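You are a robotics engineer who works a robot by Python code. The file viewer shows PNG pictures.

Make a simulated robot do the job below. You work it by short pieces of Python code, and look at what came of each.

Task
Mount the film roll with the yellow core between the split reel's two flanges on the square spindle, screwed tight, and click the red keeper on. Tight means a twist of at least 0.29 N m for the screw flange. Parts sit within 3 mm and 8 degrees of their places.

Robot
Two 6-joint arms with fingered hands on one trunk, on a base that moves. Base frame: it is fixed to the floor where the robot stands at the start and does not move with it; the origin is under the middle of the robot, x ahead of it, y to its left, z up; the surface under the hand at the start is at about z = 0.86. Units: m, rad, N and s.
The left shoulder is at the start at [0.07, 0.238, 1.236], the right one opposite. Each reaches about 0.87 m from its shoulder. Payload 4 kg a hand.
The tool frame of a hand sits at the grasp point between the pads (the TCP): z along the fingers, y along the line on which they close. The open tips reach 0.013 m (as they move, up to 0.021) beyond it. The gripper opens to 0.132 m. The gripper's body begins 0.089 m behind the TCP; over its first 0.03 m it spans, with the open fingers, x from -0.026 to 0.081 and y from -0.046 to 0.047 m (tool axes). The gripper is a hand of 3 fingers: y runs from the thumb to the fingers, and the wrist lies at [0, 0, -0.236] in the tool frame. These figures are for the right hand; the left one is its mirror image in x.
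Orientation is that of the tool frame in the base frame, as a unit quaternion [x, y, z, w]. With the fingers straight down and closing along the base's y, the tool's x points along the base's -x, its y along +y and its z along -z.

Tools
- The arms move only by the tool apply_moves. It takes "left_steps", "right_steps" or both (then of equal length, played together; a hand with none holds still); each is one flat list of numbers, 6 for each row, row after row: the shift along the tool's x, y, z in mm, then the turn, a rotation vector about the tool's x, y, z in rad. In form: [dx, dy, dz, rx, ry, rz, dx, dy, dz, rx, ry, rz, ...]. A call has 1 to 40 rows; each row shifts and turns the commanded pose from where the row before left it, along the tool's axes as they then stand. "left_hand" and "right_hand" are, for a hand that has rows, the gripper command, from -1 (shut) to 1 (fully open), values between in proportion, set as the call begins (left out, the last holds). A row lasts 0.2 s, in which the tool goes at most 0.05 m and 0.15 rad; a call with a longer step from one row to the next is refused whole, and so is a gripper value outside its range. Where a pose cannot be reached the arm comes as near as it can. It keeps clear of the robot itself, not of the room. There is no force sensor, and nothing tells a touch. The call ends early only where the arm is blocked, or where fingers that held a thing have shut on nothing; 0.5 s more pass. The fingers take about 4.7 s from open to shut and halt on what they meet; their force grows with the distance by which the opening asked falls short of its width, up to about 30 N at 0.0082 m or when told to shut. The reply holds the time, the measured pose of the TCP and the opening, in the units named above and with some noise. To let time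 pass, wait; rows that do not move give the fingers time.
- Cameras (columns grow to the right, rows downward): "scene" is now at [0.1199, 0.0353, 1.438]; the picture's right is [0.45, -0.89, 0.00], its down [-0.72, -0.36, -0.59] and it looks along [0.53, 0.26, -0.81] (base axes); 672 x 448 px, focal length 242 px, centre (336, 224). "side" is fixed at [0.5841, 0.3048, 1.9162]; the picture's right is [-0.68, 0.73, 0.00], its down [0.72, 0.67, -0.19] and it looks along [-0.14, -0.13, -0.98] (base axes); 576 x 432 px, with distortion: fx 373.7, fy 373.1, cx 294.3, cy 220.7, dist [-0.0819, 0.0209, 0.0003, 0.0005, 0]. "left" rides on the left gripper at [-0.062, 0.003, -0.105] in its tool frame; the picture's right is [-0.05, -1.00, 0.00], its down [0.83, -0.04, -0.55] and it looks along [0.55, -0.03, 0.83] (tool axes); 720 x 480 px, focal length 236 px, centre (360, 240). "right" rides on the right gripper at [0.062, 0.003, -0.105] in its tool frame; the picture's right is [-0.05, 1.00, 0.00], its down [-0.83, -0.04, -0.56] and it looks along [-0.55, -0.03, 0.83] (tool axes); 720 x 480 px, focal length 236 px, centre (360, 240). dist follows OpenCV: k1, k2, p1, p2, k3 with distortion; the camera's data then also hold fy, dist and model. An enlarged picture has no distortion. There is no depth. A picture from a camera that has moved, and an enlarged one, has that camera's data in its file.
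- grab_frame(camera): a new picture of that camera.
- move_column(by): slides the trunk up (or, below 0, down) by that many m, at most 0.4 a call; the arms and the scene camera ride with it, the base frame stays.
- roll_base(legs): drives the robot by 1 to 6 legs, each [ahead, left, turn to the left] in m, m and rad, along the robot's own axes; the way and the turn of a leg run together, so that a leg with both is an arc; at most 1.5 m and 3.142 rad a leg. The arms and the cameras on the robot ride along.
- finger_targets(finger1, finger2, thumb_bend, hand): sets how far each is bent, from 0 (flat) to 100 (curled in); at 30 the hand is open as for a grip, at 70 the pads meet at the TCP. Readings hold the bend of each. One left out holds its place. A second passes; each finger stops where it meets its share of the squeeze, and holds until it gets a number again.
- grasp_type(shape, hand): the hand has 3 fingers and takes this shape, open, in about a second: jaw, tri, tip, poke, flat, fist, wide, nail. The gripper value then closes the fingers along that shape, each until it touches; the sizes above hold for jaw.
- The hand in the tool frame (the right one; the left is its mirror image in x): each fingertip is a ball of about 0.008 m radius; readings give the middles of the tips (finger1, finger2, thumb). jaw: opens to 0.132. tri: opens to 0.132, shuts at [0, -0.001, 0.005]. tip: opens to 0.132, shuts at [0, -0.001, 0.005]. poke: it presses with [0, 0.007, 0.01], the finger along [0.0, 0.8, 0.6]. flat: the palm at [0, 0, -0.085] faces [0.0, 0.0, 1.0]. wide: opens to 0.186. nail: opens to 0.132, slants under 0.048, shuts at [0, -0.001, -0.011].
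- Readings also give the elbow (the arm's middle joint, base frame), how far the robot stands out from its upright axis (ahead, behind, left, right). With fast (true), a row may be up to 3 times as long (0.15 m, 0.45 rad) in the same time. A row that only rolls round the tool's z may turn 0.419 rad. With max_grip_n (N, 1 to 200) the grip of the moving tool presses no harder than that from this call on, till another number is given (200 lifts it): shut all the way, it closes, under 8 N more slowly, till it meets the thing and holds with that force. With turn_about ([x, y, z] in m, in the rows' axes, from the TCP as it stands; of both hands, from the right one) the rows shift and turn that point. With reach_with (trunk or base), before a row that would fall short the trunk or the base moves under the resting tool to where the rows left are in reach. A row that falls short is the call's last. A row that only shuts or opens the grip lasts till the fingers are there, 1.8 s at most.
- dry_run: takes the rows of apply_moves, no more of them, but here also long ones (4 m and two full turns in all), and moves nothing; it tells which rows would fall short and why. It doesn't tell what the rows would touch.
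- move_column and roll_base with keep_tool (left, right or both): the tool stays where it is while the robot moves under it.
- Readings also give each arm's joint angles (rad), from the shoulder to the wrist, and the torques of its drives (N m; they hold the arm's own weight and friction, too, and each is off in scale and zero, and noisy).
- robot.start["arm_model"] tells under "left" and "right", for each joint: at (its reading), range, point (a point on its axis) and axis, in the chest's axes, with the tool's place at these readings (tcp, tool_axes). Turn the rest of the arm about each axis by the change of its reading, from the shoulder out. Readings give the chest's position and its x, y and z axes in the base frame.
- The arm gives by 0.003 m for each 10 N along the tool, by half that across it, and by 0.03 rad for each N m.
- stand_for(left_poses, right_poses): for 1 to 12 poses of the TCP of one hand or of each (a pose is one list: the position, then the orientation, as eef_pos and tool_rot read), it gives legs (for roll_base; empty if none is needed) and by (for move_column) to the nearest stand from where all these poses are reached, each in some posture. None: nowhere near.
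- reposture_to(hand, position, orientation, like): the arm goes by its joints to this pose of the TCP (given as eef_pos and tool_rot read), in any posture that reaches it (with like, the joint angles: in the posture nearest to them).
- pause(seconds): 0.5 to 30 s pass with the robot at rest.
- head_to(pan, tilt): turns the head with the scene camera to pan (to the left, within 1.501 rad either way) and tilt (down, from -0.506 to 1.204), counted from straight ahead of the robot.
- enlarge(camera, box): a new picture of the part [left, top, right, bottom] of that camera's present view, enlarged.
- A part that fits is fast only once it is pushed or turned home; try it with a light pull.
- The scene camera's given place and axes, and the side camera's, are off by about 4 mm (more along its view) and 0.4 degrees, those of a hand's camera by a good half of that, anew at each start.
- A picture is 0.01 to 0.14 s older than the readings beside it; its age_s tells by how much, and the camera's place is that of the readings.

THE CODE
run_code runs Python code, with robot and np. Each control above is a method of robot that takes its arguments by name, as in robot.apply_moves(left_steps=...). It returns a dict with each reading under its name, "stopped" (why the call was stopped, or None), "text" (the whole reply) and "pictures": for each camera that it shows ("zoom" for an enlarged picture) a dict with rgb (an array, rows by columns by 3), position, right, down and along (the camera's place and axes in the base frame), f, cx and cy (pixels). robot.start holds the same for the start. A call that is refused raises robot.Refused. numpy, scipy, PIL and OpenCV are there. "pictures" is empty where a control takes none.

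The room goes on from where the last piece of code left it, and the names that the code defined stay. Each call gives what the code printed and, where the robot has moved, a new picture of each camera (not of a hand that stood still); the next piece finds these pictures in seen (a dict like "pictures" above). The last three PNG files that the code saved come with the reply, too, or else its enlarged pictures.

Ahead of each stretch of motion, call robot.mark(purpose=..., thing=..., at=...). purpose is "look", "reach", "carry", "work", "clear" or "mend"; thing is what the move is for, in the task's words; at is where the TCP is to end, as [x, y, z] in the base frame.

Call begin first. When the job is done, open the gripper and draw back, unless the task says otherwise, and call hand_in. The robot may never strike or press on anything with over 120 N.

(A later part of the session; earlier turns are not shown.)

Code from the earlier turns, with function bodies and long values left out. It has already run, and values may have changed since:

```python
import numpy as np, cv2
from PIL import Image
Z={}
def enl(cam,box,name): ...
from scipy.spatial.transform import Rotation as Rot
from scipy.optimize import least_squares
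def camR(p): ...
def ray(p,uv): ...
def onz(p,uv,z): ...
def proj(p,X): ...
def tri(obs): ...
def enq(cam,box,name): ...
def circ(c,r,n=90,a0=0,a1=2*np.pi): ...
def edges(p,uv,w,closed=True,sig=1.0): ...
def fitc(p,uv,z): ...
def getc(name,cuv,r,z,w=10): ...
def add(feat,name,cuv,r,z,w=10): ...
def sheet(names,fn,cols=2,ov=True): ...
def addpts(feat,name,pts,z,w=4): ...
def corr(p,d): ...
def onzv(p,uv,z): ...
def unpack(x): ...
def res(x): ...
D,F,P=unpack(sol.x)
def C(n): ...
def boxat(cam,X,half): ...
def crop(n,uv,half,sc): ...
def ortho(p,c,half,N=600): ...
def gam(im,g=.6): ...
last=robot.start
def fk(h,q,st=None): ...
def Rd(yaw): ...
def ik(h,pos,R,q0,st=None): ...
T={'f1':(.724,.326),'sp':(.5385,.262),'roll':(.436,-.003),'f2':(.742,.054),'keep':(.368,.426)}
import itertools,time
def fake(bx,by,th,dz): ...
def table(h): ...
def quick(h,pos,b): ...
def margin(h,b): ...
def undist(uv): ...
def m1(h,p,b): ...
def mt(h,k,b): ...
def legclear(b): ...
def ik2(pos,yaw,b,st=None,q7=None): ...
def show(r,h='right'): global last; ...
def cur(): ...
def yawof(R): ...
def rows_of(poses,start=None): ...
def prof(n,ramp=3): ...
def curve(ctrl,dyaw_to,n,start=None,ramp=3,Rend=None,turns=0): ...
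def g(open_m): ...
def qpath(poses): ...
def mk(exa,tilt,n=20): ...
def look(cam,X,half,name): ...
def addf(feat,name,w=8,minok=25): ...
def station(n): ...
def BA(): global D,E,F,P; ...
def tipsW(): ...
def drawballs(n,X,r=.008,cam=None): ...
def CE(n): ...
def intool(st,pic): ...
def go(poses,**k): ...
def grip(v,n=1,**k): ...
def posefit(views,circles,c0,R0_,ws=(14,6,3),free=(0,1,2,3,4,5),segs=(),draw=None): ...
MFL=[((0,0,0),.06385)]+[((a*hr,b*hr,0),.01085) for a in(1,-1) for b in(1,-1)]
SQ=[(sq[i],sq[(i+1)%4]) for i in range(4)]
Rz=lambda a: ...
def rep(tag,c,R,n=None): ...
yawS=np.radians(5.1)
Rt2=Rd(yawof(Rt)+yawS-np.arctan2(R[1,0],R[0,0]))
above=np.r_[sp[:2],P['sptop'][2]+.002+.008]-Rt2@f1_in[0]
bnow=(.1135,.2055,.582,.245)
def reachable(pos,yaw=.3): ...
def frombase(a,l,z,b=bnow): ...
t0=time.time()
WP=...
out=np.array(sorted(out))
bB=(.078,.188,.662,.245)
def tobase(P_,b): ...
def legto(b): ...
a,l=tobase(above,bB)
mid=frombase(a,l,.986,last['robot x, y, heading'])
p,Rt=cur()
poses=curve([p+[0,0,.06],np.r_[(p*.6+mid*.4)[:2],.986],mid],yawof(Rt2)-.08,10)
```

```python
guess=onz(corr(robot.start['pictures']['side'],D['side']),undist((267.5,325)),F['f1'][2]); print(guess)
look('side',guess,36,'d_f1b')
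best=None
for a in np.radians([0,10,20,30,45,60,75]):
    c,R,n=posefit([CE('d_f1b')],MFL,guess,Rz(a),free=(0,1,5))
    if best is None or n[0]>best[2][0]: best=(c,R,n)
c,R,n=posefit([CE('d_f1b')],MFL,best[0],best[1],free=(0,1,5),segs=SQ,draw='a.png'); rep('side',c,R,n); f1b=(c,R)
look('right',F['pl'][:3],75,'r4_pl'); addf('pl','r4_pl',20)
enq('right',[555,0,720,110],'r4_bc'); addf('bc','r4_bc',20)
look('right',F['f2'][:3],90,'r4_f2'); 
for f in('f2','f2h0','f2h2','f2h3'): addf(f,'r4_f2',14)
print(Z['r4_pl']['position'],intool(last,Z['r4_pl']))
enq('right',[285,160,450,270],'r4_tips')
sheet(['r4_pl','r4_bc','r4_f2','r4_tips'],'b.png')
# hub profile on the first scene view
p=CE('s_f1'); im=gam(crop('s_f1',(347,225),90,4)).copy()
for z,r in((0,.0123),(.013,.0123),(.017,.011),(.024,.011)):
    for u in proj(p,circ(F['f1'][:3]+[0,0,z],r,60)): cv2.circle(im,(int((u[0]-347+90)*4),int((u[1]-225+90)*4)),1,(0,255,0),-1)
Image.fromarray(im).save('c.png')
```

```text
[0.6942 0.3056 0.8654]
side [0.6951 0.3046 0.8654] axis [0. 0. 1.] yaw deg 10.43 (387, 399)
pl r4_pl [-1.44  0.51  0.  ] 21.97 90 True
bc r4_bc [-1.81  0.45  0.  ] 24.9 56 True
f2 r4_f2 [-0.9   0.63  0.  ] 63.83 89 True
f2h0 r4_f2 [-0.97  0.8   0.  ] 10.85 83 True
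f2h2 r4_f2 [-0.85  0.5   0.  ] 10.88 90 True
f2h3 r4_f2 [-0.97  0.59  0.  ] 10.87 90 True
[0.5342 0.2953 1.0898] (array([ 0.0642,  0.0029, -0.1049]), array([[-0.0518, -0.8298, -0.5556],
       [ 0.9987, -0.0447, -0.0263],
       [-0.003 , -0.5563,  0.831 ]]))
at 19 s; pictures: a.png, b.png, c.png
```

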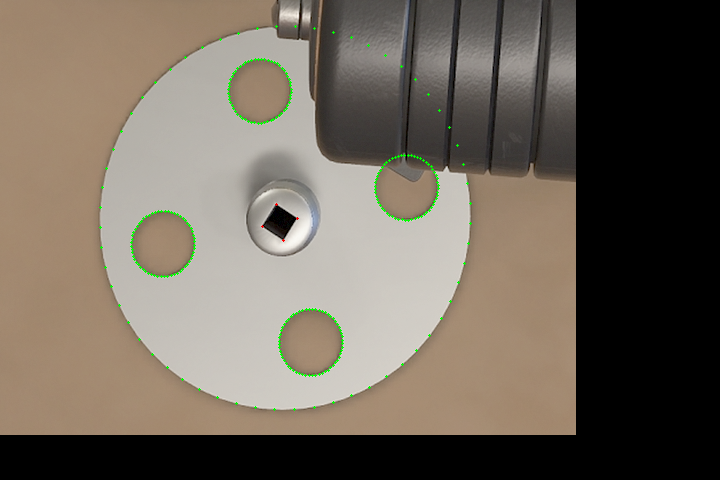

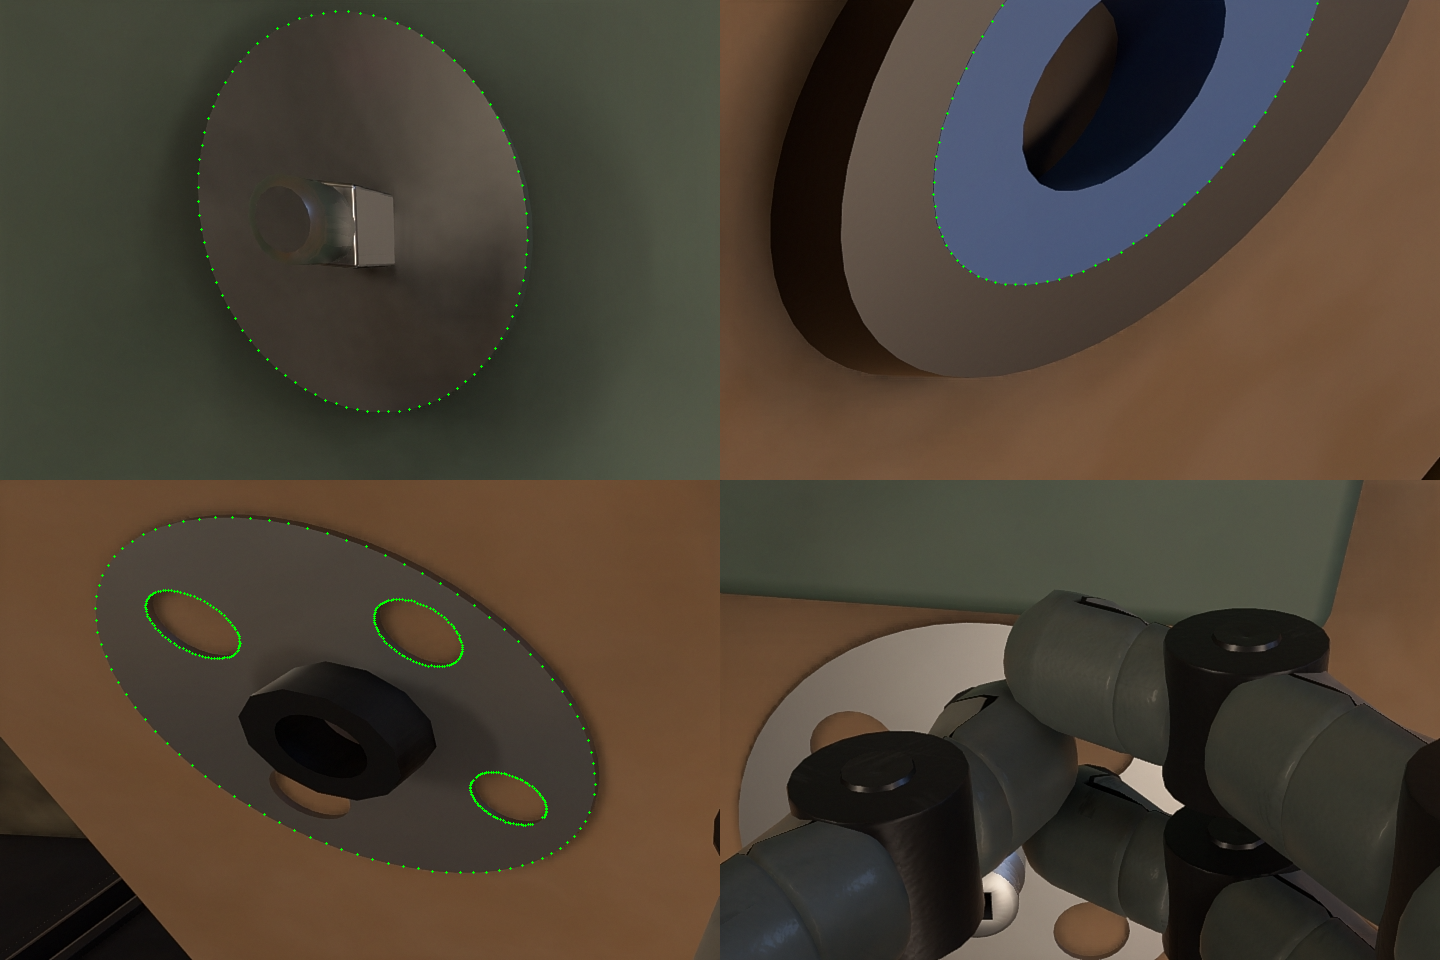

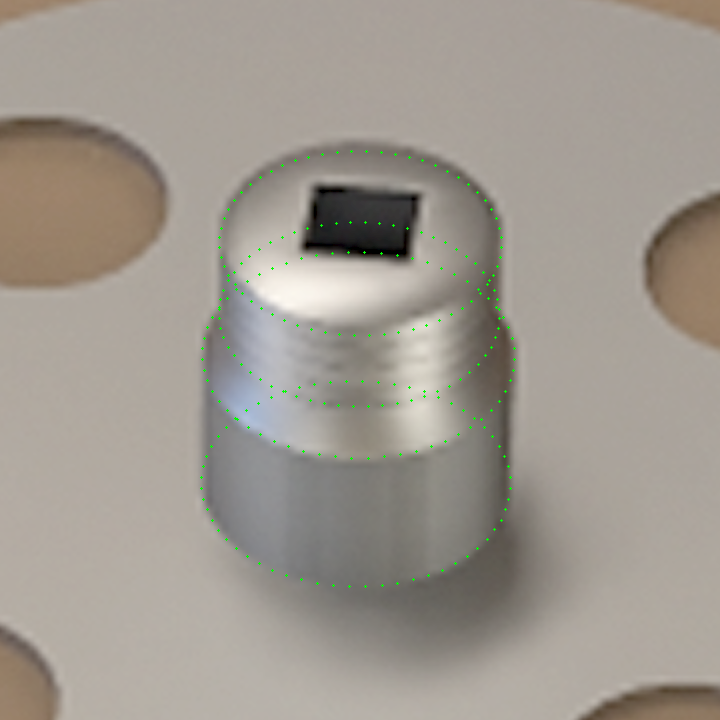

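```python
BA()
t2=np.array([.7245,.3251,.9424])+np.array([[0.0121, 0.0272, 0.0049], [-0.0123, 0.0281, 0.0049], [-0.0007, -0.03, 0.0039]])@Rd(.3273).T
t3=np.array([.7236,.324,.8801])+np.array([[0.0123, 0.0097, 0.0044], [-0.0115, 0.0146, 0.0056], [-0.0001, -0.0187, 0.0035]])@Rd(.3273).T
def pad(im): B=np.zeros((480,720,3),np.uint8); B[:im.shape[0],:im.shape[1]]=im[:480,:720]; return B
a=drawballs('s2_f1',t2,cam=CE('s2_f1'))[30:270,130:490]; a=cv2.resize(a,(720,480),interpolation=cv2.INTER_CUBIC)
b=drawballs('s3_f1',t3,cam=CE('s3_f1'))[100:340,160:520]; b=cv2.resize(b,(720,480),interpolation=cv2.INTER_CUBIC)
Image.fromarray(np.vstack([np.hstack([a,b]),np.hstack([drawballs('r3_f1',t3),drawballs('r4_tips',tipsW(),cam=CE('r4_tips'))])])).save('a.png')
bnow=tuple(last['robot x, y, heading'])+(.245,)
print(quick('right',np.r_[f1b[0][:2],.878],bnow))
```

```text
30.84373768868856
scene [-0.0011  0.0006 -0.0052  0.006  -0.005  -0.0048]
side [-0.0017 -0.0009  0.0039 -0.0008  0.0005 -0.0007]
right [-0.      0.0018 -0.001  -0.0011  0.0035  0.0017]
left [-0.0003 -0.001   0.0017 -0.0023 -0.0005 -0.0031]
bc [0.4701 0.4794 0.8793 0.0249]
f1 [0.7243 0.3273 0.8651 0.0638]
f1h0 [0.7432 0.3658 0.8651 0.0108]
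f1h1 [0.7628 0.3084 0.8651 0.0109]
f1h2 [0.7053 0.2888 0.8651 0.0109]
f1h3 [0.6858 0.3463 0.8651 0.0109]
f2 [0.743  0.0551 0.8651 0.0638]
f2h0 [0.7694 0.0888 0.8651 0.0109]
f2h1 [0.7767 0.0286 0.8651 0.0109]
f2h2 [0.7165 0.0213 0.8651 0.0109]
f2h3 [0.7092 0.0815 0.8651 0.0109]
pl [0.5385 0.2629 0.9051 0.022 ]
yc [ 0.4361 -0.003   0.8793  0.025 ]
yi [ 0.4361 -0.003   0.8793  0.0128]
sptop [0.5385 0.2628 0.9521]
hubtop [0.7243 0.3273 0.8911]
keeptop [0.3678 0.4263 0.8813]
d [-0.     -0.      0.     -0.0001  0.     -0.0001]
l [-0.     -0.0001 -0.0001  0.0004  0.     -0.0008]
l2 [-0.      0.      0.0001 -0.0011 -0.0002 -0.0002]
r [ 0.     -0.0004 -0.0007  0.0009  0.0005 -0.001 ]
r2 [ 0.0004  0.0001  0.0002 -0.0004  0.001   0.0004]
r4 [-0.0005  0.0005  0.0005 -0.0008 -0.0005  0.0011]
s [-0.0002  0.     -0.0004  0.0004 -0.0004 -0.0001]
s2 [ 0.0002 -0.      0.0003  0.0002 -0.     -0.0003]
(np.float64(0.5847105469310259), np.float64(0.08082382728734452), np.float64(0.6946972996081873), np.float64(1.284277066538096))
at 19 s; pictures: a.png
```

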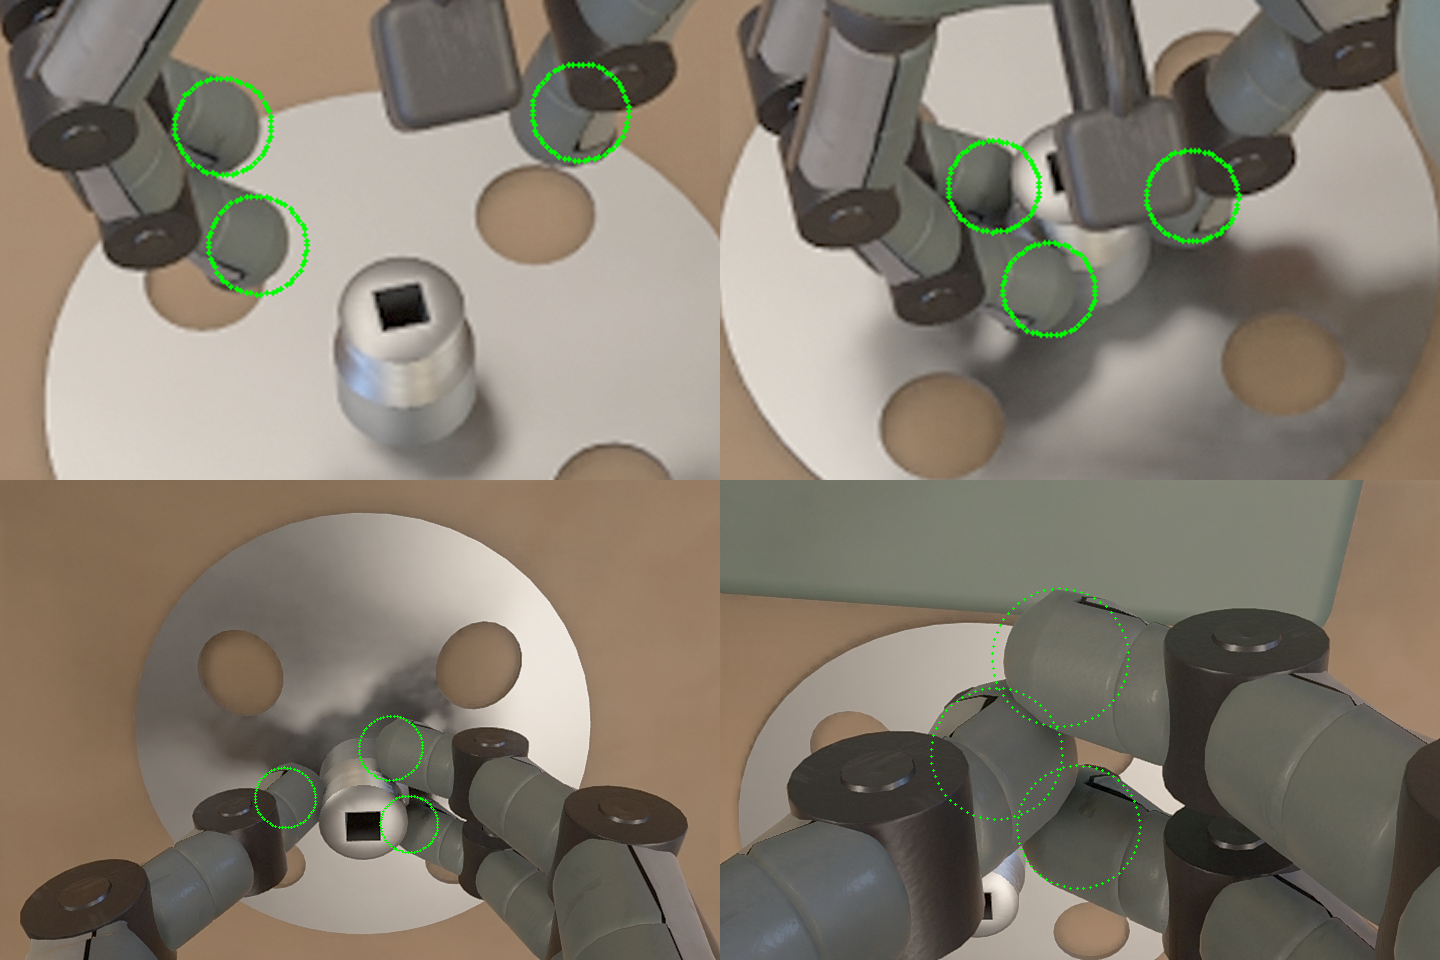

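```python
yaw1=np.radians(10.4); Rt=Rd(yaw1)
tg=np.r_[f1b[0][:2],F['f1'][2]]-Rt@np.array([.0003,.0033,.0135]); print(tg)
robot.mark(purpose='mend',thing='flange with the square hole',at=tg.tolist())
p,_=cur()
go(curve([np.r_[tg[:2]+[-.001,.002],.975],np.r_[tg[:2]+[-.001,.002],.912]],yaw1,9),right_hand=g(.040))
def handfit(model,c0,R0_,name,box=None,half=170,**k):
    if box is None: look('right',c0,half,name)
    else: enq('right',box,name)
    c,R,n=posefit([C(name)],model,c0,R0_,**k); rep(name,c,R,n)
    # pose in the tool frame through the fixed mount, free of reading noise
    pz=Z[name]; Rc=camR(pz); ct=CT[0]+CT[1]@Rc.T@(c-pz['position']); Rt=CT[1]@Rc.T@R
    print('   in tool',(ct*1000).round(2),'axis',Rt[:,2].round(4),'yaw',round(np.degrees(np.arctan2(Rt[1,0],-Rt[0,0])),2)); return c,R,ct,Rt
CT=(np.array([.0624,.0032,-.1047]),Rot.from_matrix(np.array([[-.0517,-.8302,-.555],[.9987,-.0436,-.028],[-.001,-.5558,.8313]])).as_matrix())
H=handfit(MFL,np.r_[f1b[0][:2],F['f1'][2]],f1b[1],'r5_f1',segs=SQ,draw='a.png')
```

```text
[0.696  0.3015 0.8786]
t 21.5 stop None pos [0.6993, 0.3036, 0.909] z [-0.0085  0.0053 -1.    ] yaw 0.1802 open 0.0394
  q [0.515, 0.11, 0.0, 0.916, 0.106, -1.436, -1.152] tq [9.65, 2.53, 0.69, 6.66, -0.17, -0.09, 0.12] tips [[0.0122, 0.0283, 0.0048], [-0.0116, 0.0277, 0.0062], [-0.0002, -0.0288, 0.0039]] chest [0.077, 0.1889, 1.4802] [0.0755, 0.1854, 0.661]
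r5_f1 [0.6962 0.3055 0.8654] axis [ 0.0005 -0.0016  1.    ] yaw deg 10.41 (350, 364)
   in tool [ 2.04  1.56 43.22] axis [ 0.0081  0.0056 -1.    ] yaw 0.28
at 21 s; pictures: scene, right, left, side, a.png
```

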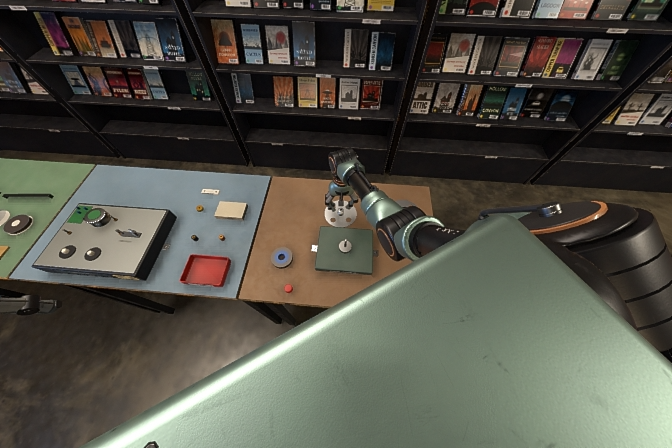

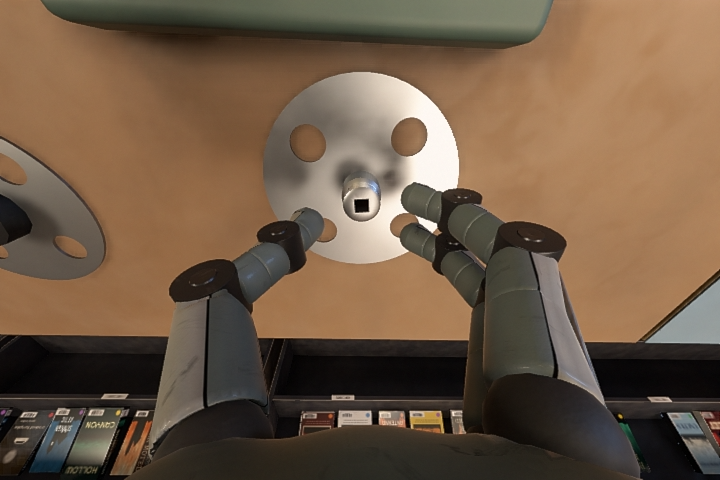

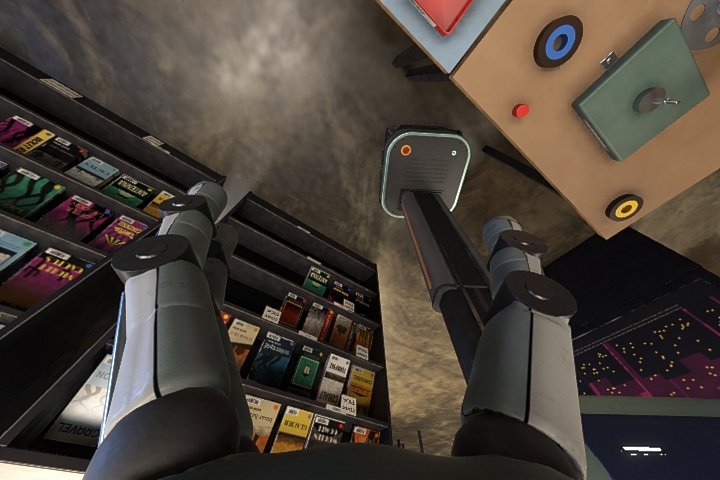

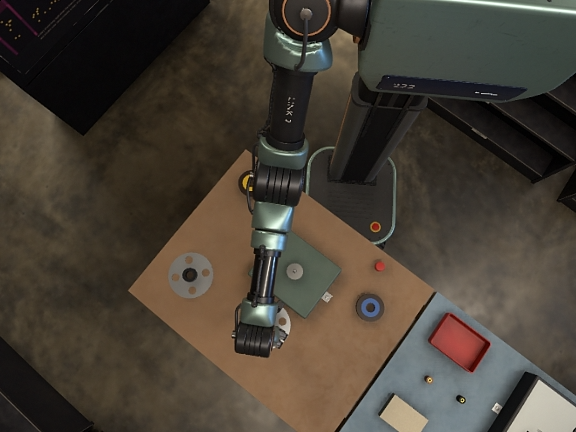

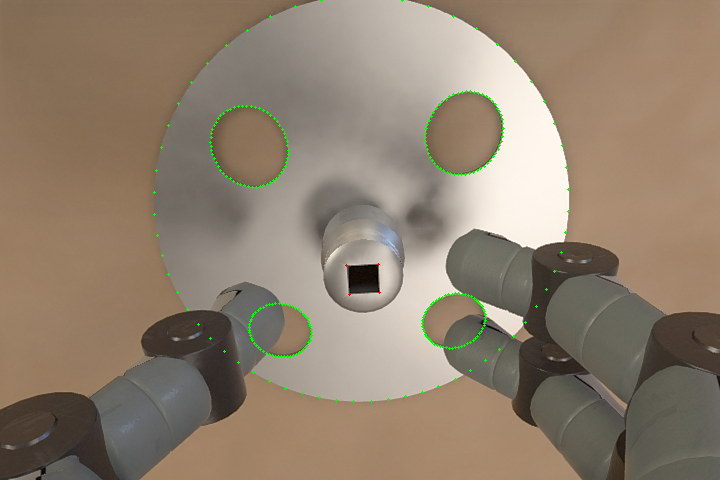

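```python
def totool(name,c,R):
    pz=Z[name]; Rc=camR(pz); return CT[0]+CT[1]@Rc.T@(c-pz['position']),CT[1]@Rc.T@R
c,R,n=posefit([C('r3_f1')],MFL,F['f1'][:3],Rz(.31),segs=SQ); first=totool('r3_f1',c,R)[0]; print('first grip in tool',first*1000)
want=np.array([first[0]+.0018,first[1]+.0003,first[2]-.0023])
def rel(d_mm,rv=(0,0,0),n=4,ramp=2,**k):
    s=prof(n,ramp); poses=[(np.array(d_mm)/1000*a,Rot.from_rotvec(np.array(rv,float)*a).as_matrix()) for a in s]
    rows=rows_of(poses,(np.zeros(3),np.eye(3))); t=robot.dry_run(right_steps=rows)['text']; assert 'every row' in t,t
    r=robot.apply_moves(right_steps=rows,**k); show(r); return r
ax=-H[3][:,2]; rv=np.cross([0,0,1],ax); print((H[2]-want)*1000,rv)
rel((H[2]-want)*1000,rv*.7,n=4)
H=handfit(MFL,H[0],H[1],'r6_f1',box=[180,65,540,305],segs=SQ)
print('off',(H[2]-want)*1000)
if abs(H[2]-want)[0]<.0013:
    grip(-1,max_grip_n=200)
    H=handfit(MFL,H[0],H[1],'r7_f1',box=[180,65,540,305],segs=SQ,draw='a.png'); print(last['right_bend'])
```

```text
first grip in tool [-2.0762  1.2363 15.7039]
[ 2.3156  0.0209 29.8157] [ 0.0056 -0.0081  0.    ]
t 22.7 stop None pos [0.6962, 0.3046, 0.8802] z [ 0.0025 -0.0058 -1.    ] yaw 0.1782 open 0.0394
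  q [0.546, 0.096, 0.0, 0.775, 0.08, -1.323, -1.152] tq [9.57, 2.29, 0.34, 6.94, -0.17, -0.12, 0.2] tips [[0.0122, 0.0283, 0.0048], [-0.0116, 0.0277, 0.0062], [-0.0002, -0.0288, 0.0039]] chest [0.077, 0.1891, 1.4802] [0.0755, 0.1854, 0.661]
r6_f1 [0.6961 0.3052 0.8641] axis [-0.0006  0.0005  1.    ] yaw deg 10.43 (357, 368)
   in tool [ 0.71  0.99 15.13] axis [ 0.0007 -0.0052 -1.    ] yaw 0.28
off [ 0.9833 -0.5447  1.7303]
t 24.4 stop None pos [0.6966, 0.3031, 0.8801] z [ 0.0025 -0.0058 -1.    ] yaw 0.1782 open 0.016
  q [0.543, 0.096, 0.0, 0.778, 0.082, -1.323, -1.152] tq [9.41, 2.07, -0.23, 7.36, -0.07, -0.09, 0.22] tips [[0.012, 0.016, 0.0048], [-0.0122, 0.0161, 0.0046], [0.0004, -0.0148, 0.0031]] chest [0.0772, 0.189, 1.4802] [0.0755, 0.1854, 0.661]
r7_f1 [0.6957 0.3084 0.8645] axis [-0.0001  0.0052  1.    ] yaw deg 10.09 (333, 355)
   in tool [ 0.06  4.6  14.15] axis [-0.0007 -0.0007 -1.    ] yaw -0.06
[66.0, 65.0, 66.0]
at 24 s; pictures: scene, right, side, a.png
```

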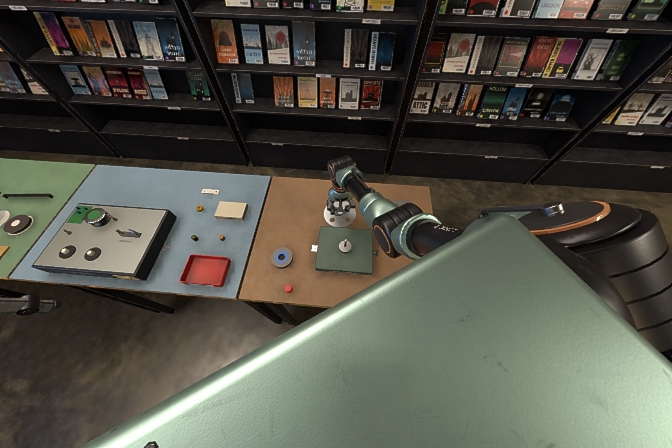

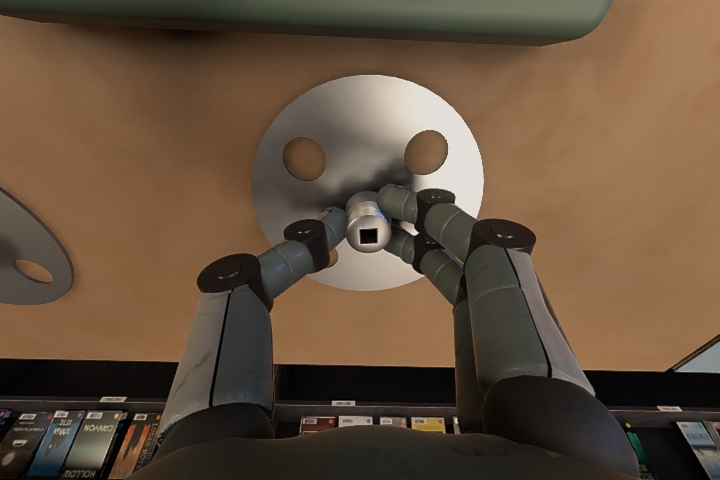

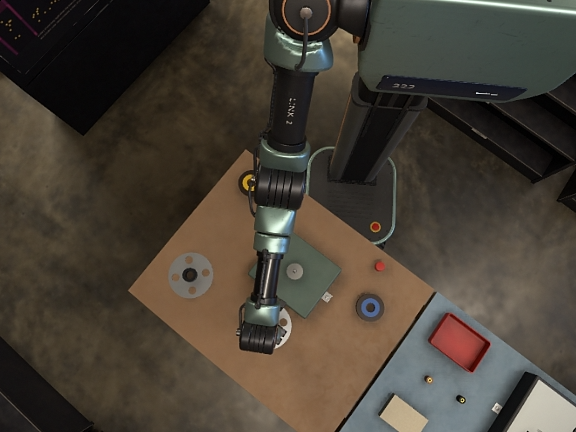

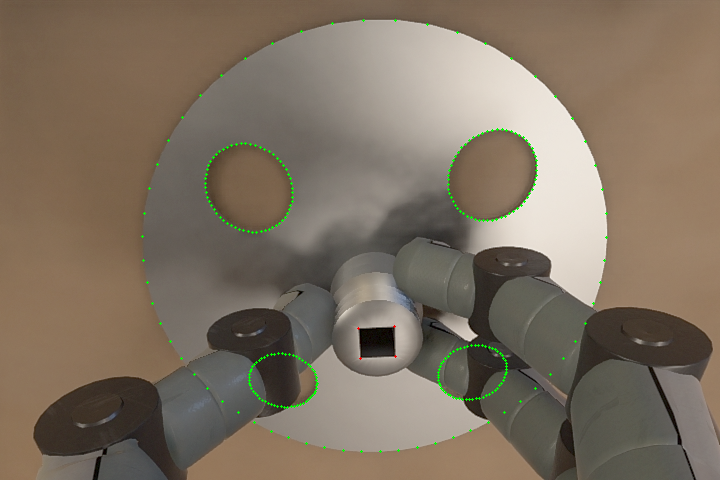

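```python
robot.mark(purpose='carry',thing='flange with the square hole',at=[.5385,.259,.975])
rel([0,0,-14],n=3)
H=handfit(MFL,H[0]+[0,0,.014],H[1],'r8_f1',box=[180,65,540,305],segs=SQ,draw='a.png'); print(last['right_bend'])
```

```text
t 25.3 stop None pos [0.6966, 0.3041, 0.8949] z [ 0.0025 -0.0058 -1.    ] yaw 0.1782 open 0.016
  q [0.522, 0.098, 0.0, 0.859, 0.084, -1.382, -1.147] tq [10.21, 3.15, -0.33, 6.6, -0.07, -0.02, 0.17] tips [[0.012, 0.016, 0.0048], [-0.0122, 0.0161, 0.0046], [0.0004, -0.0148, 0.0031]] chest [0.077, 0.189, 1.4802] [0.0755, 0.1854, 0.661]
r8_f1 [0.6956 0.3078 0.879 ] axis [0.002  0.0085 1.    ] yaw deg 10.16 (321, 347)
   in tool [ 0.11  4.55 14.17] axis [-0.0031  0.003  -1.    ] yaw -0.08
[66.0, 65.0, 66.0]
at 25 s; pictures: scene, right, side, a.png
```

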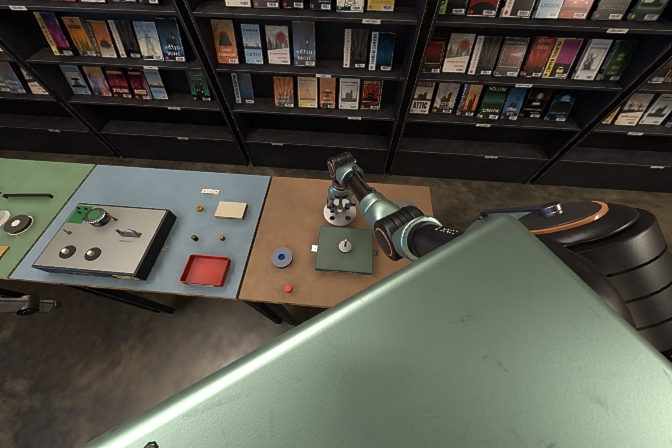

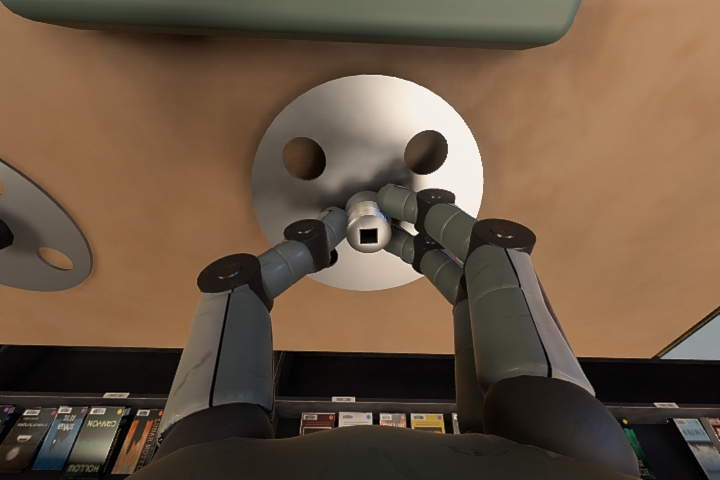

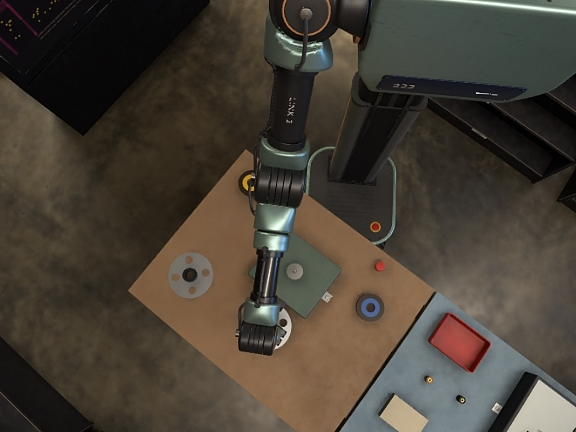

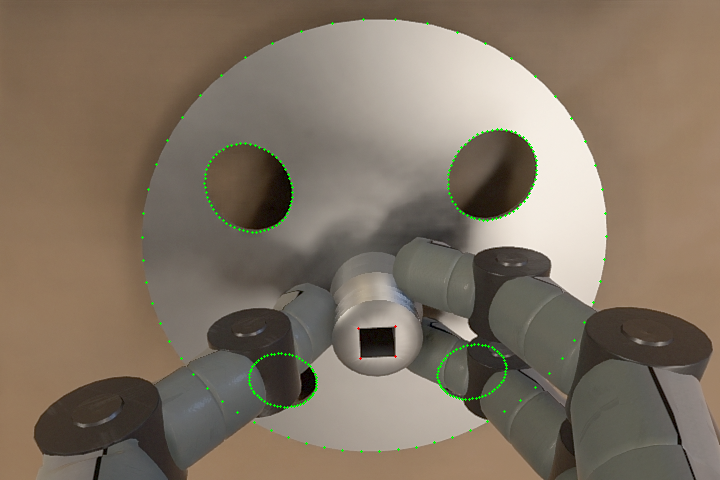

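```python
sp=F['pl'][:3].copy()
def toolfor(c,Rw,H):  # tool pose that puts the held part at (c,Rw)
    Rt=Rw@H[3].T; return np.array(c)-Rt@H[2],Rt
pt,Rt=toolfor([sp[0],sp[1],.9605],Rz(yawS),H); p,_=cur(); print(pt)
poses=curve([p+[0,0,.05],np.r_[(p*.65+pt*.35)[:2],.992],np.r_[pt[:2],.992],pt],0,13,Rend=Rt); print(np.array([a for a,_ in poses]))
robot.mark(purpose='carry',thing='flange with the square hole',at=pt.tolist())
go(poses)
H=handfit(MFL,np.r_[sp[:2],.9605],Rz(yawS),'r9_f1',box=[180,65,540,305],segs=SQ,draw='a.png')
```

```text
[0.5389 0.2583 0.9747]
[[0.6965 0.3041 0.9   ]
 [0.6957 0.3038 0.9125]
 [0.6918 0.3027 0.9319]
 [0.6831 0.3002 0.9519]
 [0.6691 0.2961 0.9683]
 [0.6512 0.2909 0.98  ]
 [0.6313 0.2851 0.9873]
 [0.6105 0.2791 0.991 ]
 [0.5893 0.2729 0.992 ]
 [0.5682 0.2668 0.991 ]
 [0.5496 0.2614 0.9869]
 [0.5401 0.2587 0.9796]
 [0.5389 0.2583 0.9747]]
t 28.3 stop None pos [0.539, 0.258, 0.9738] z [ 0.0035  0.0102 -0.9999] yaw 0.094 open 0.016
  q [-0.026, -0.019, 0.0, 1.854, -0.016, -1.817, -1.004] tq [4.81, -0.69, 0.54, 7.53, -0.17, -0.07, 0.13] tips [[0.0126, 0.0142, 0.005], [-0.0122, 0.0161, 0.0046], [0.0004, -0.0148, 0.0031]] chest [0.077, 0.1897, 1.481] [0.0755, 0.1854, 0.661]
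r9_f1 [0.5389 0.2623 0.9593] axis [-0.0031 -0.0075  1.    ] yaw deg 5.29 (316, 347)
   in tool [ 0.06  4.51 14.15] axis [-0.0002  0.0001 -1.    ] yaw -0.12
at 28 s; pictures: scene, right, side, a.png
```

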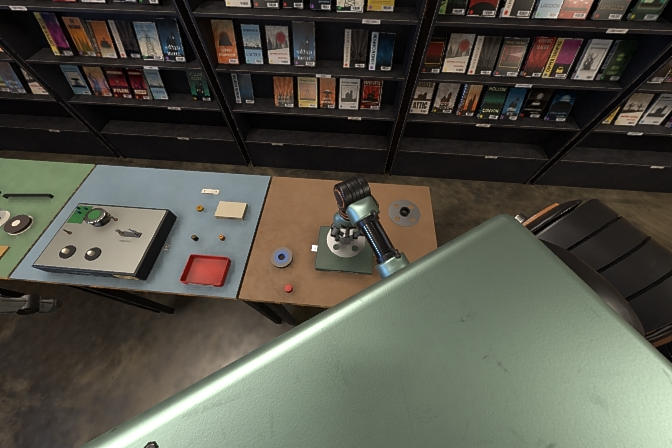

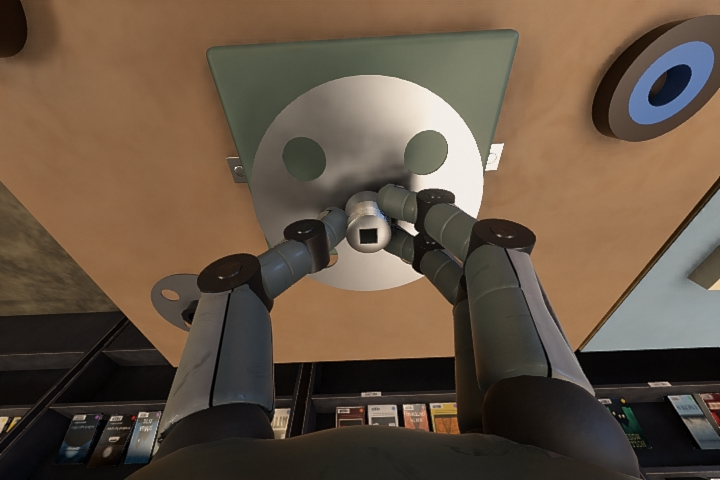

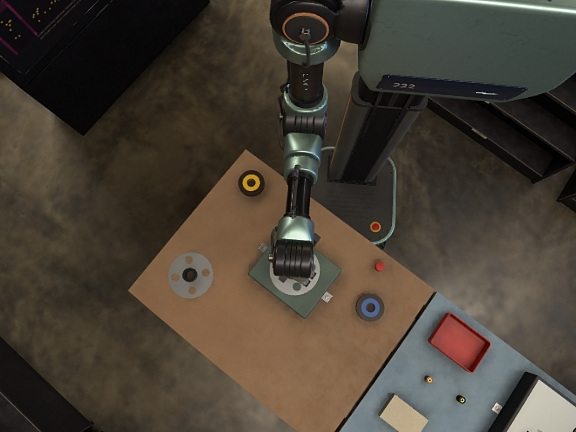

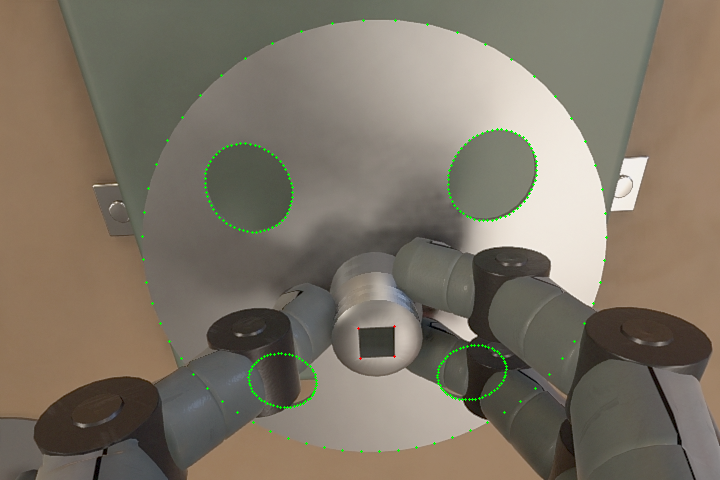

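```python
def relocate(cam,tag,fs,half):
    obs=[]
    for f in fs:
        n=tag+'_'+f; look(cam,F[f][:3],half,n); E.pop(tag,None)
        try: c,r,uv=getc(C(n),F[f][:3],F[f][3],F[f][2],14)
        except Exception: continue
        if len(uv)>30 and abs(r-F[f][3])<.02*r: obs.append((f,n,uv))
    def res(x):
        r=[x/np.array([.0007]*3+[.002]*3)]
        for f,n,uv in obs:
            X=onzv(corr(Z[n],D[cam]+x),uv,F[f][2]); r.append((np.linalg.norm(X[:,:2]-F[f][:2],axis=1)-F[f][3])/.0006)
        return np.concatenate(r)
    E[tag]=least_squares(res,np.zeros(6),x_scale=1e-3).x; print(tag,[o[0] for o in obs],E[tag])
cnt=[10]
def extfit(model,c0,R0_,free=(0,1,2,3,4,5),half=36,fs=('bc','f2'),**k):
    cnt[0]+=1; i=cnt[0]
    relocate('scene','s%d'%i,fs,30); look('scene',c0,half*.85,'s%d_p'%i); look('side',c0,half,'d_p%d'%i)
    c,R,n=posefit([CE('s%d_p'%i),CE('d_p%d'%i)],model,c0,R0_,free=free,draw='e.png',**k); rep('ext',c,R,n); print('   off spindle mm',((c-sp)*1000).round(2))
    c2,R2,n=posefit([CE('d_p%d'%i)],model,c,R,free=(0,1),ws=(4,2)); print('   side only',((c2-sp)*1000).round(2),n)
    return c,R
X=extfit(MFL,H[0],H[1])
relocate('right','r9',['bc','f2'],80); c,R,n=posefit([CE('r9_f1')],MFL,H[0],H[1],segs=SQ); rep('hand',c,R,n); print((c-sp)*1000)
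```

```text
s11 ['bc', 'f2'] [ 0.0001  0.      0.0002  0.      0.0001 -0.0003]
ext [0.5381 0.2618 0.9592] axis [ 0.0001 -0.011   0.9999] yaw deg 5.34 (435, 526)
   off spindle mm [-0.37 -1.1  54.11]
   side only [-0.36 -1.06 54.11] (221, 230)
r9 ['bc', 'f2'] [-0.0006  0.0005 -0.0004  0.0027  0.0001 -0.0028]
hand [0.5388 0.2616 0.9597] axis [-0.0005 -0.0059  1.    ] yaw deg 5.44 (317, 347)
[ 0.3915 -1.2421 54.6196]
at 28 s; pictures: e.png
```

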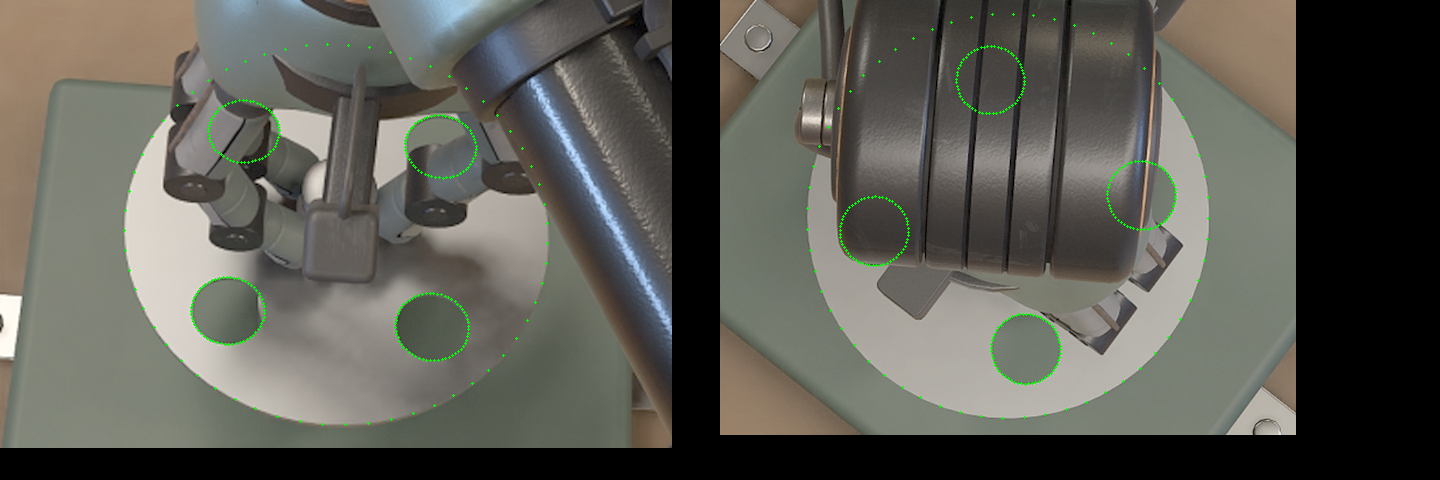

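```python
def wrel(d_mm,rv=(0,0,0),**k):
    R=cur()[1]; R=Rd(yawof(R)) if k.pop('flat',False) else R
    return rel(R.T@np.array(d_mm,float),R.T@np.array(rv,float),**k)
robot.mark(purpose='carry',thing='flange with the square hole',at=[.539,.259,.9213])
wrel([.35,1.2,-3],[-.008,0,-.004],n=2)
X=extfit(MFL,X[0]+[.00035,.0011,-.003],Rz(yawS))
if np.abs(X[0]-sp)[:2].max()<.0007:
    wrel(np.r_[(sp-X[0])[:2]*1000,-15],n=4)
    X=extfit(MFL,np.r_[sp[:2],X[0][2]-.015],X[1])
    H=handfit(MFL,X[0],X[1],'r10_f1',box=[180,65,540,305],segs=SQ,draw='a.png')
```

```text
t 29.0 stop None pos [0.5396, 0.2592, 0.9699] z [ 0.0062 -0.0037 -1.    ] yaw 0.084 open 0.016
  q [-0.023, -0.03, 0.0, 1.836, -0.035, -1.81, -1.0] tq [5.93, -0.43, -0.16, 7.88, -0.2, -0.13, 0.18] tips [[0.0126, 0.0142, 0.005], [-0.0122, 0.0161, 0.0046], [0.0004, -0.0148, 0.0031]] chest [0.0769, 0.1896, 1.481] [0.0755, 0.1854, 0.661]
s12 ['bc', 'f2'] [ 0.0001  0.      0.0003  0.      0.0001 -0.0002]
ext [0.5383 0.2625 0.9554] axis [-0.0003 -0.0029  1.    ] yaw deg 4.88 (428, 522)
   off spindle mm [-0.13 -0.4  50.3 ]
   side only [-0.12 -0.37 50.3 ] (233, 246)
t 30.1 stop None pos [0.5379, 0.2593, 0.9541] z [ 0.0062 -0.0037 -1.    ] yaw 0.084 open 0.016
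  q [-0.028, -0.031, 0.0, 1.794, -0.035, -1.761, -0.998] tq [4.39, -0.24, -0.3, 6.93, 0.03, -0.16, 0.15] tips [[0.0126, 0.0142, 0.005], [-0.0122, 0.0161, 0.0046], [0.0004, -0.0148, 0.0031]] chest [0.0771, 0.1896, 1.481] [0.0756, 0.1854, 0.661]
s13 ['bc', 'f2'] [ 0.0001  0.      0.0003 -0.      0.0001 -0.0003]
ext [0.538  0.263  0.9399] axis [-0.0034 -0.0028  1.    ] yaw deg 4.82 (449, 523)
   off spindle mm [-0.48  0.14 34.83]
   side only [-0.47  0.16 34.83] (226, 241)
r10_f1 [0.5379 0.264  0.9395] axis [-0.0068  0.0036  1.    ] yaw deg 4.8 (338, 363)
   in tool [-0.06  4.48 14.11] axis [ 0.0043  0.0005 -1.    ] yaw -0.14
at 30 s; pictures: scene, right, side, e.png, a.png
```

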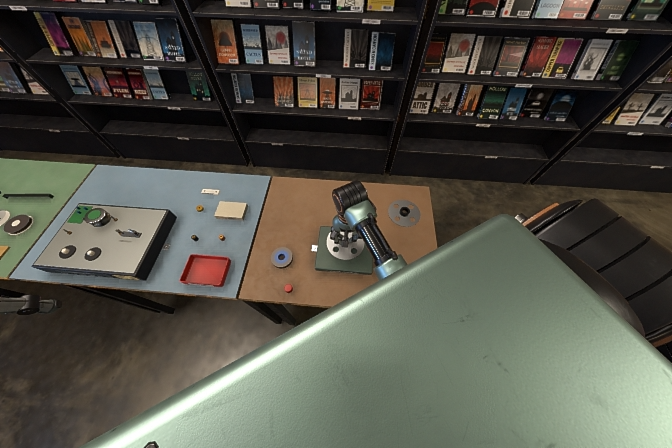

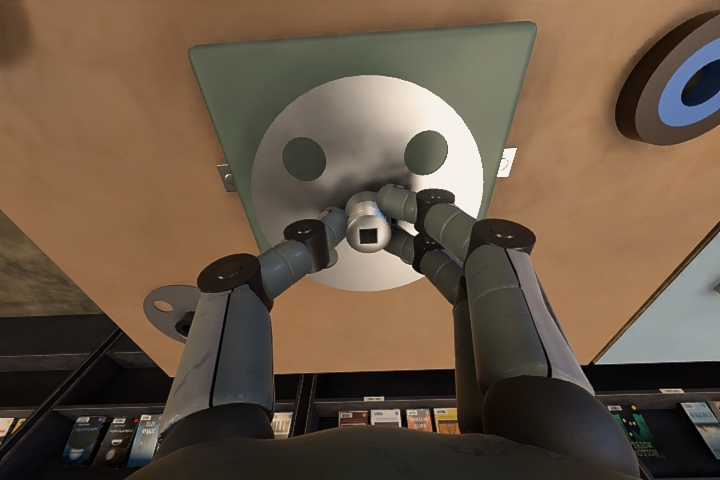

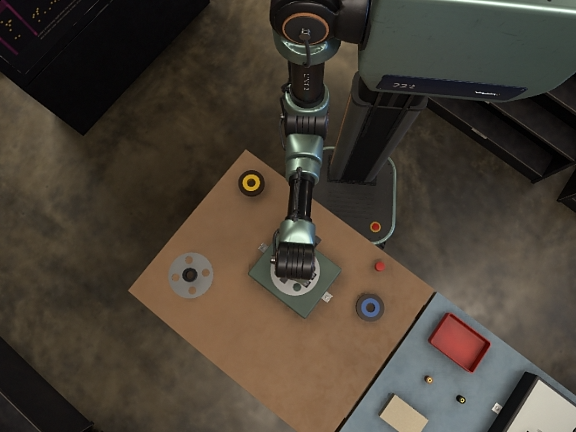

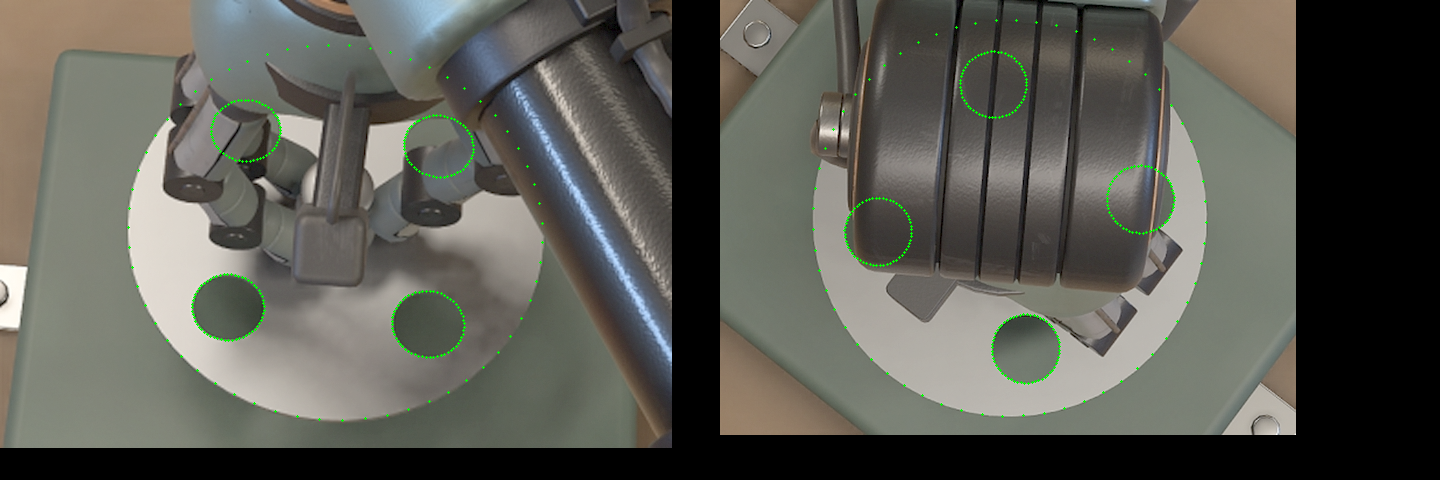

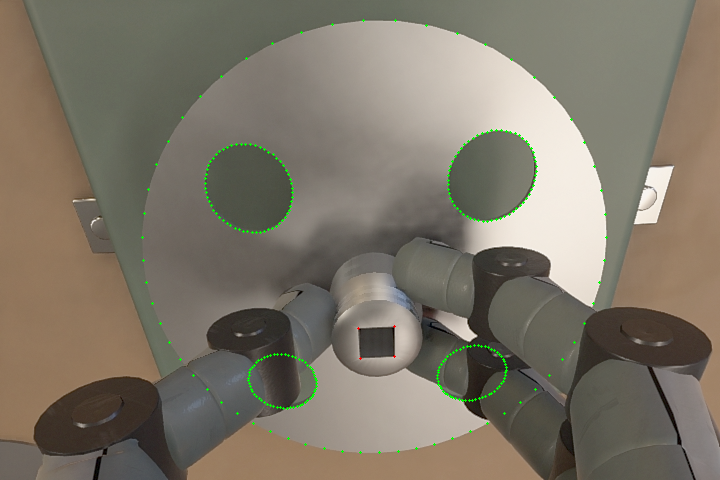

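```python
def wpath(pts_mm,**k):
    p,R=cur(); R=Rd(yawof(R)); rows=rows_of([(p+np.array(d,float)/1000,R) for d in pts_mm],(p,R))
    t=robot.dry_run(right_steps=rows)['text']; assert 'every row' in t,t
    r=robot.apply_moves(right_steps=rows,**k); show(r); return r
wpath([[.5,-.1,-2],[.7,-.15,-5],[.7,-.15,-8],[.7,-.15,-11]])
X=extfit(MFL,np.r_[sp[:2],X[0][2]-.010],X[1])
hgt=(X[0][2]-sp[2])*1000
if hgt<25.5:
    wrel([0,0,-(hgt-2.0)-.3],n=5,flat=True)
    X=extfit(MFL,sp+[0,0,.002],X[1])
H=handfit(MFL,X[0],X[1],'r11_f1',box=[180,65,540,305],segs=SQ,draw='a.png')
```

```text
t 31.4 stop None pos [0.5391, 0.2584, 0.9457] z [ 0.0062 -0.0037 -1.    ] yaw 0.084 open 0.0161
  q [-0.03, -0.028, 0.0, 1.765, -0.031, -1.731, -0.997] tq [5.93, -0.18, -0.31, 7.04, -0.09, -0.02, 0.16] tips [[0.0126, 0.0142, 0.005], [-0.0122, 0.0161, 0.0046], [0.0002, -0.0147, 0.0042]] chest [0.0766, 0.1897, 1.481] [0.0755, 0.1854, 0.661]
s14 ['bc', 'f2'] [ 0.0001  0.      0.0003  0.0001  0.0001 -0.0003]
ext [0.5382 0.2625 0.9299] axis [ 0.0058 -0.0133  0.9999] yaw deg 4.84 (469, 538)
   off spindle mm [-0.27 -0.38 24.79]
   side only [-0.26 -0.37 24.79] (232, 250)
t 32.7 stop None pos [0.5388, 0.2599, 0.9227] z [ 0.0062 -0.0037 -1.    ] yaw 0.086 open 0.0161
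  q [-0.03, -0.023, 0.0, 1.691, -0.024, -1.656, -0.995] tq [4.73, 1.88, 0.1, 7.56, -0.63, 0.11, 0.19] tips [[0.012, 0.015, 0.0043], [-0.0122, 0.0161, 0.0046], [0.0002, -0.0147, 0.0042]] chest [0.0752, 0.1898, 1.4811] [0.0755, 0.1854, 0.661]
s15 ['bc', 'f2'] [ 0.0001  0.      0.0003 -0.     -0.     -0.0002]
ext [0.5389 0.2629 0.9072] axis [ 0.0059 -0.0231  0.9997] yaw deg 4.97 (459, 541)
   off spindle mm [0.42 0.03 2.08]
   side only [0.43 0.05 2.08] (234, 248)
r11_f1 [0.5392 0.2646 0.9067] axis [ 0.0012 -0.0187  0.9998] yaw deg 5.04 (306, 341)
   in tool [ 0.2   4.31 13.97] axis [-0.0044 -0.0201 -0.9998] yaw 0.04
at 33 s; pictures: scene, right, side, e.png, a.png
```

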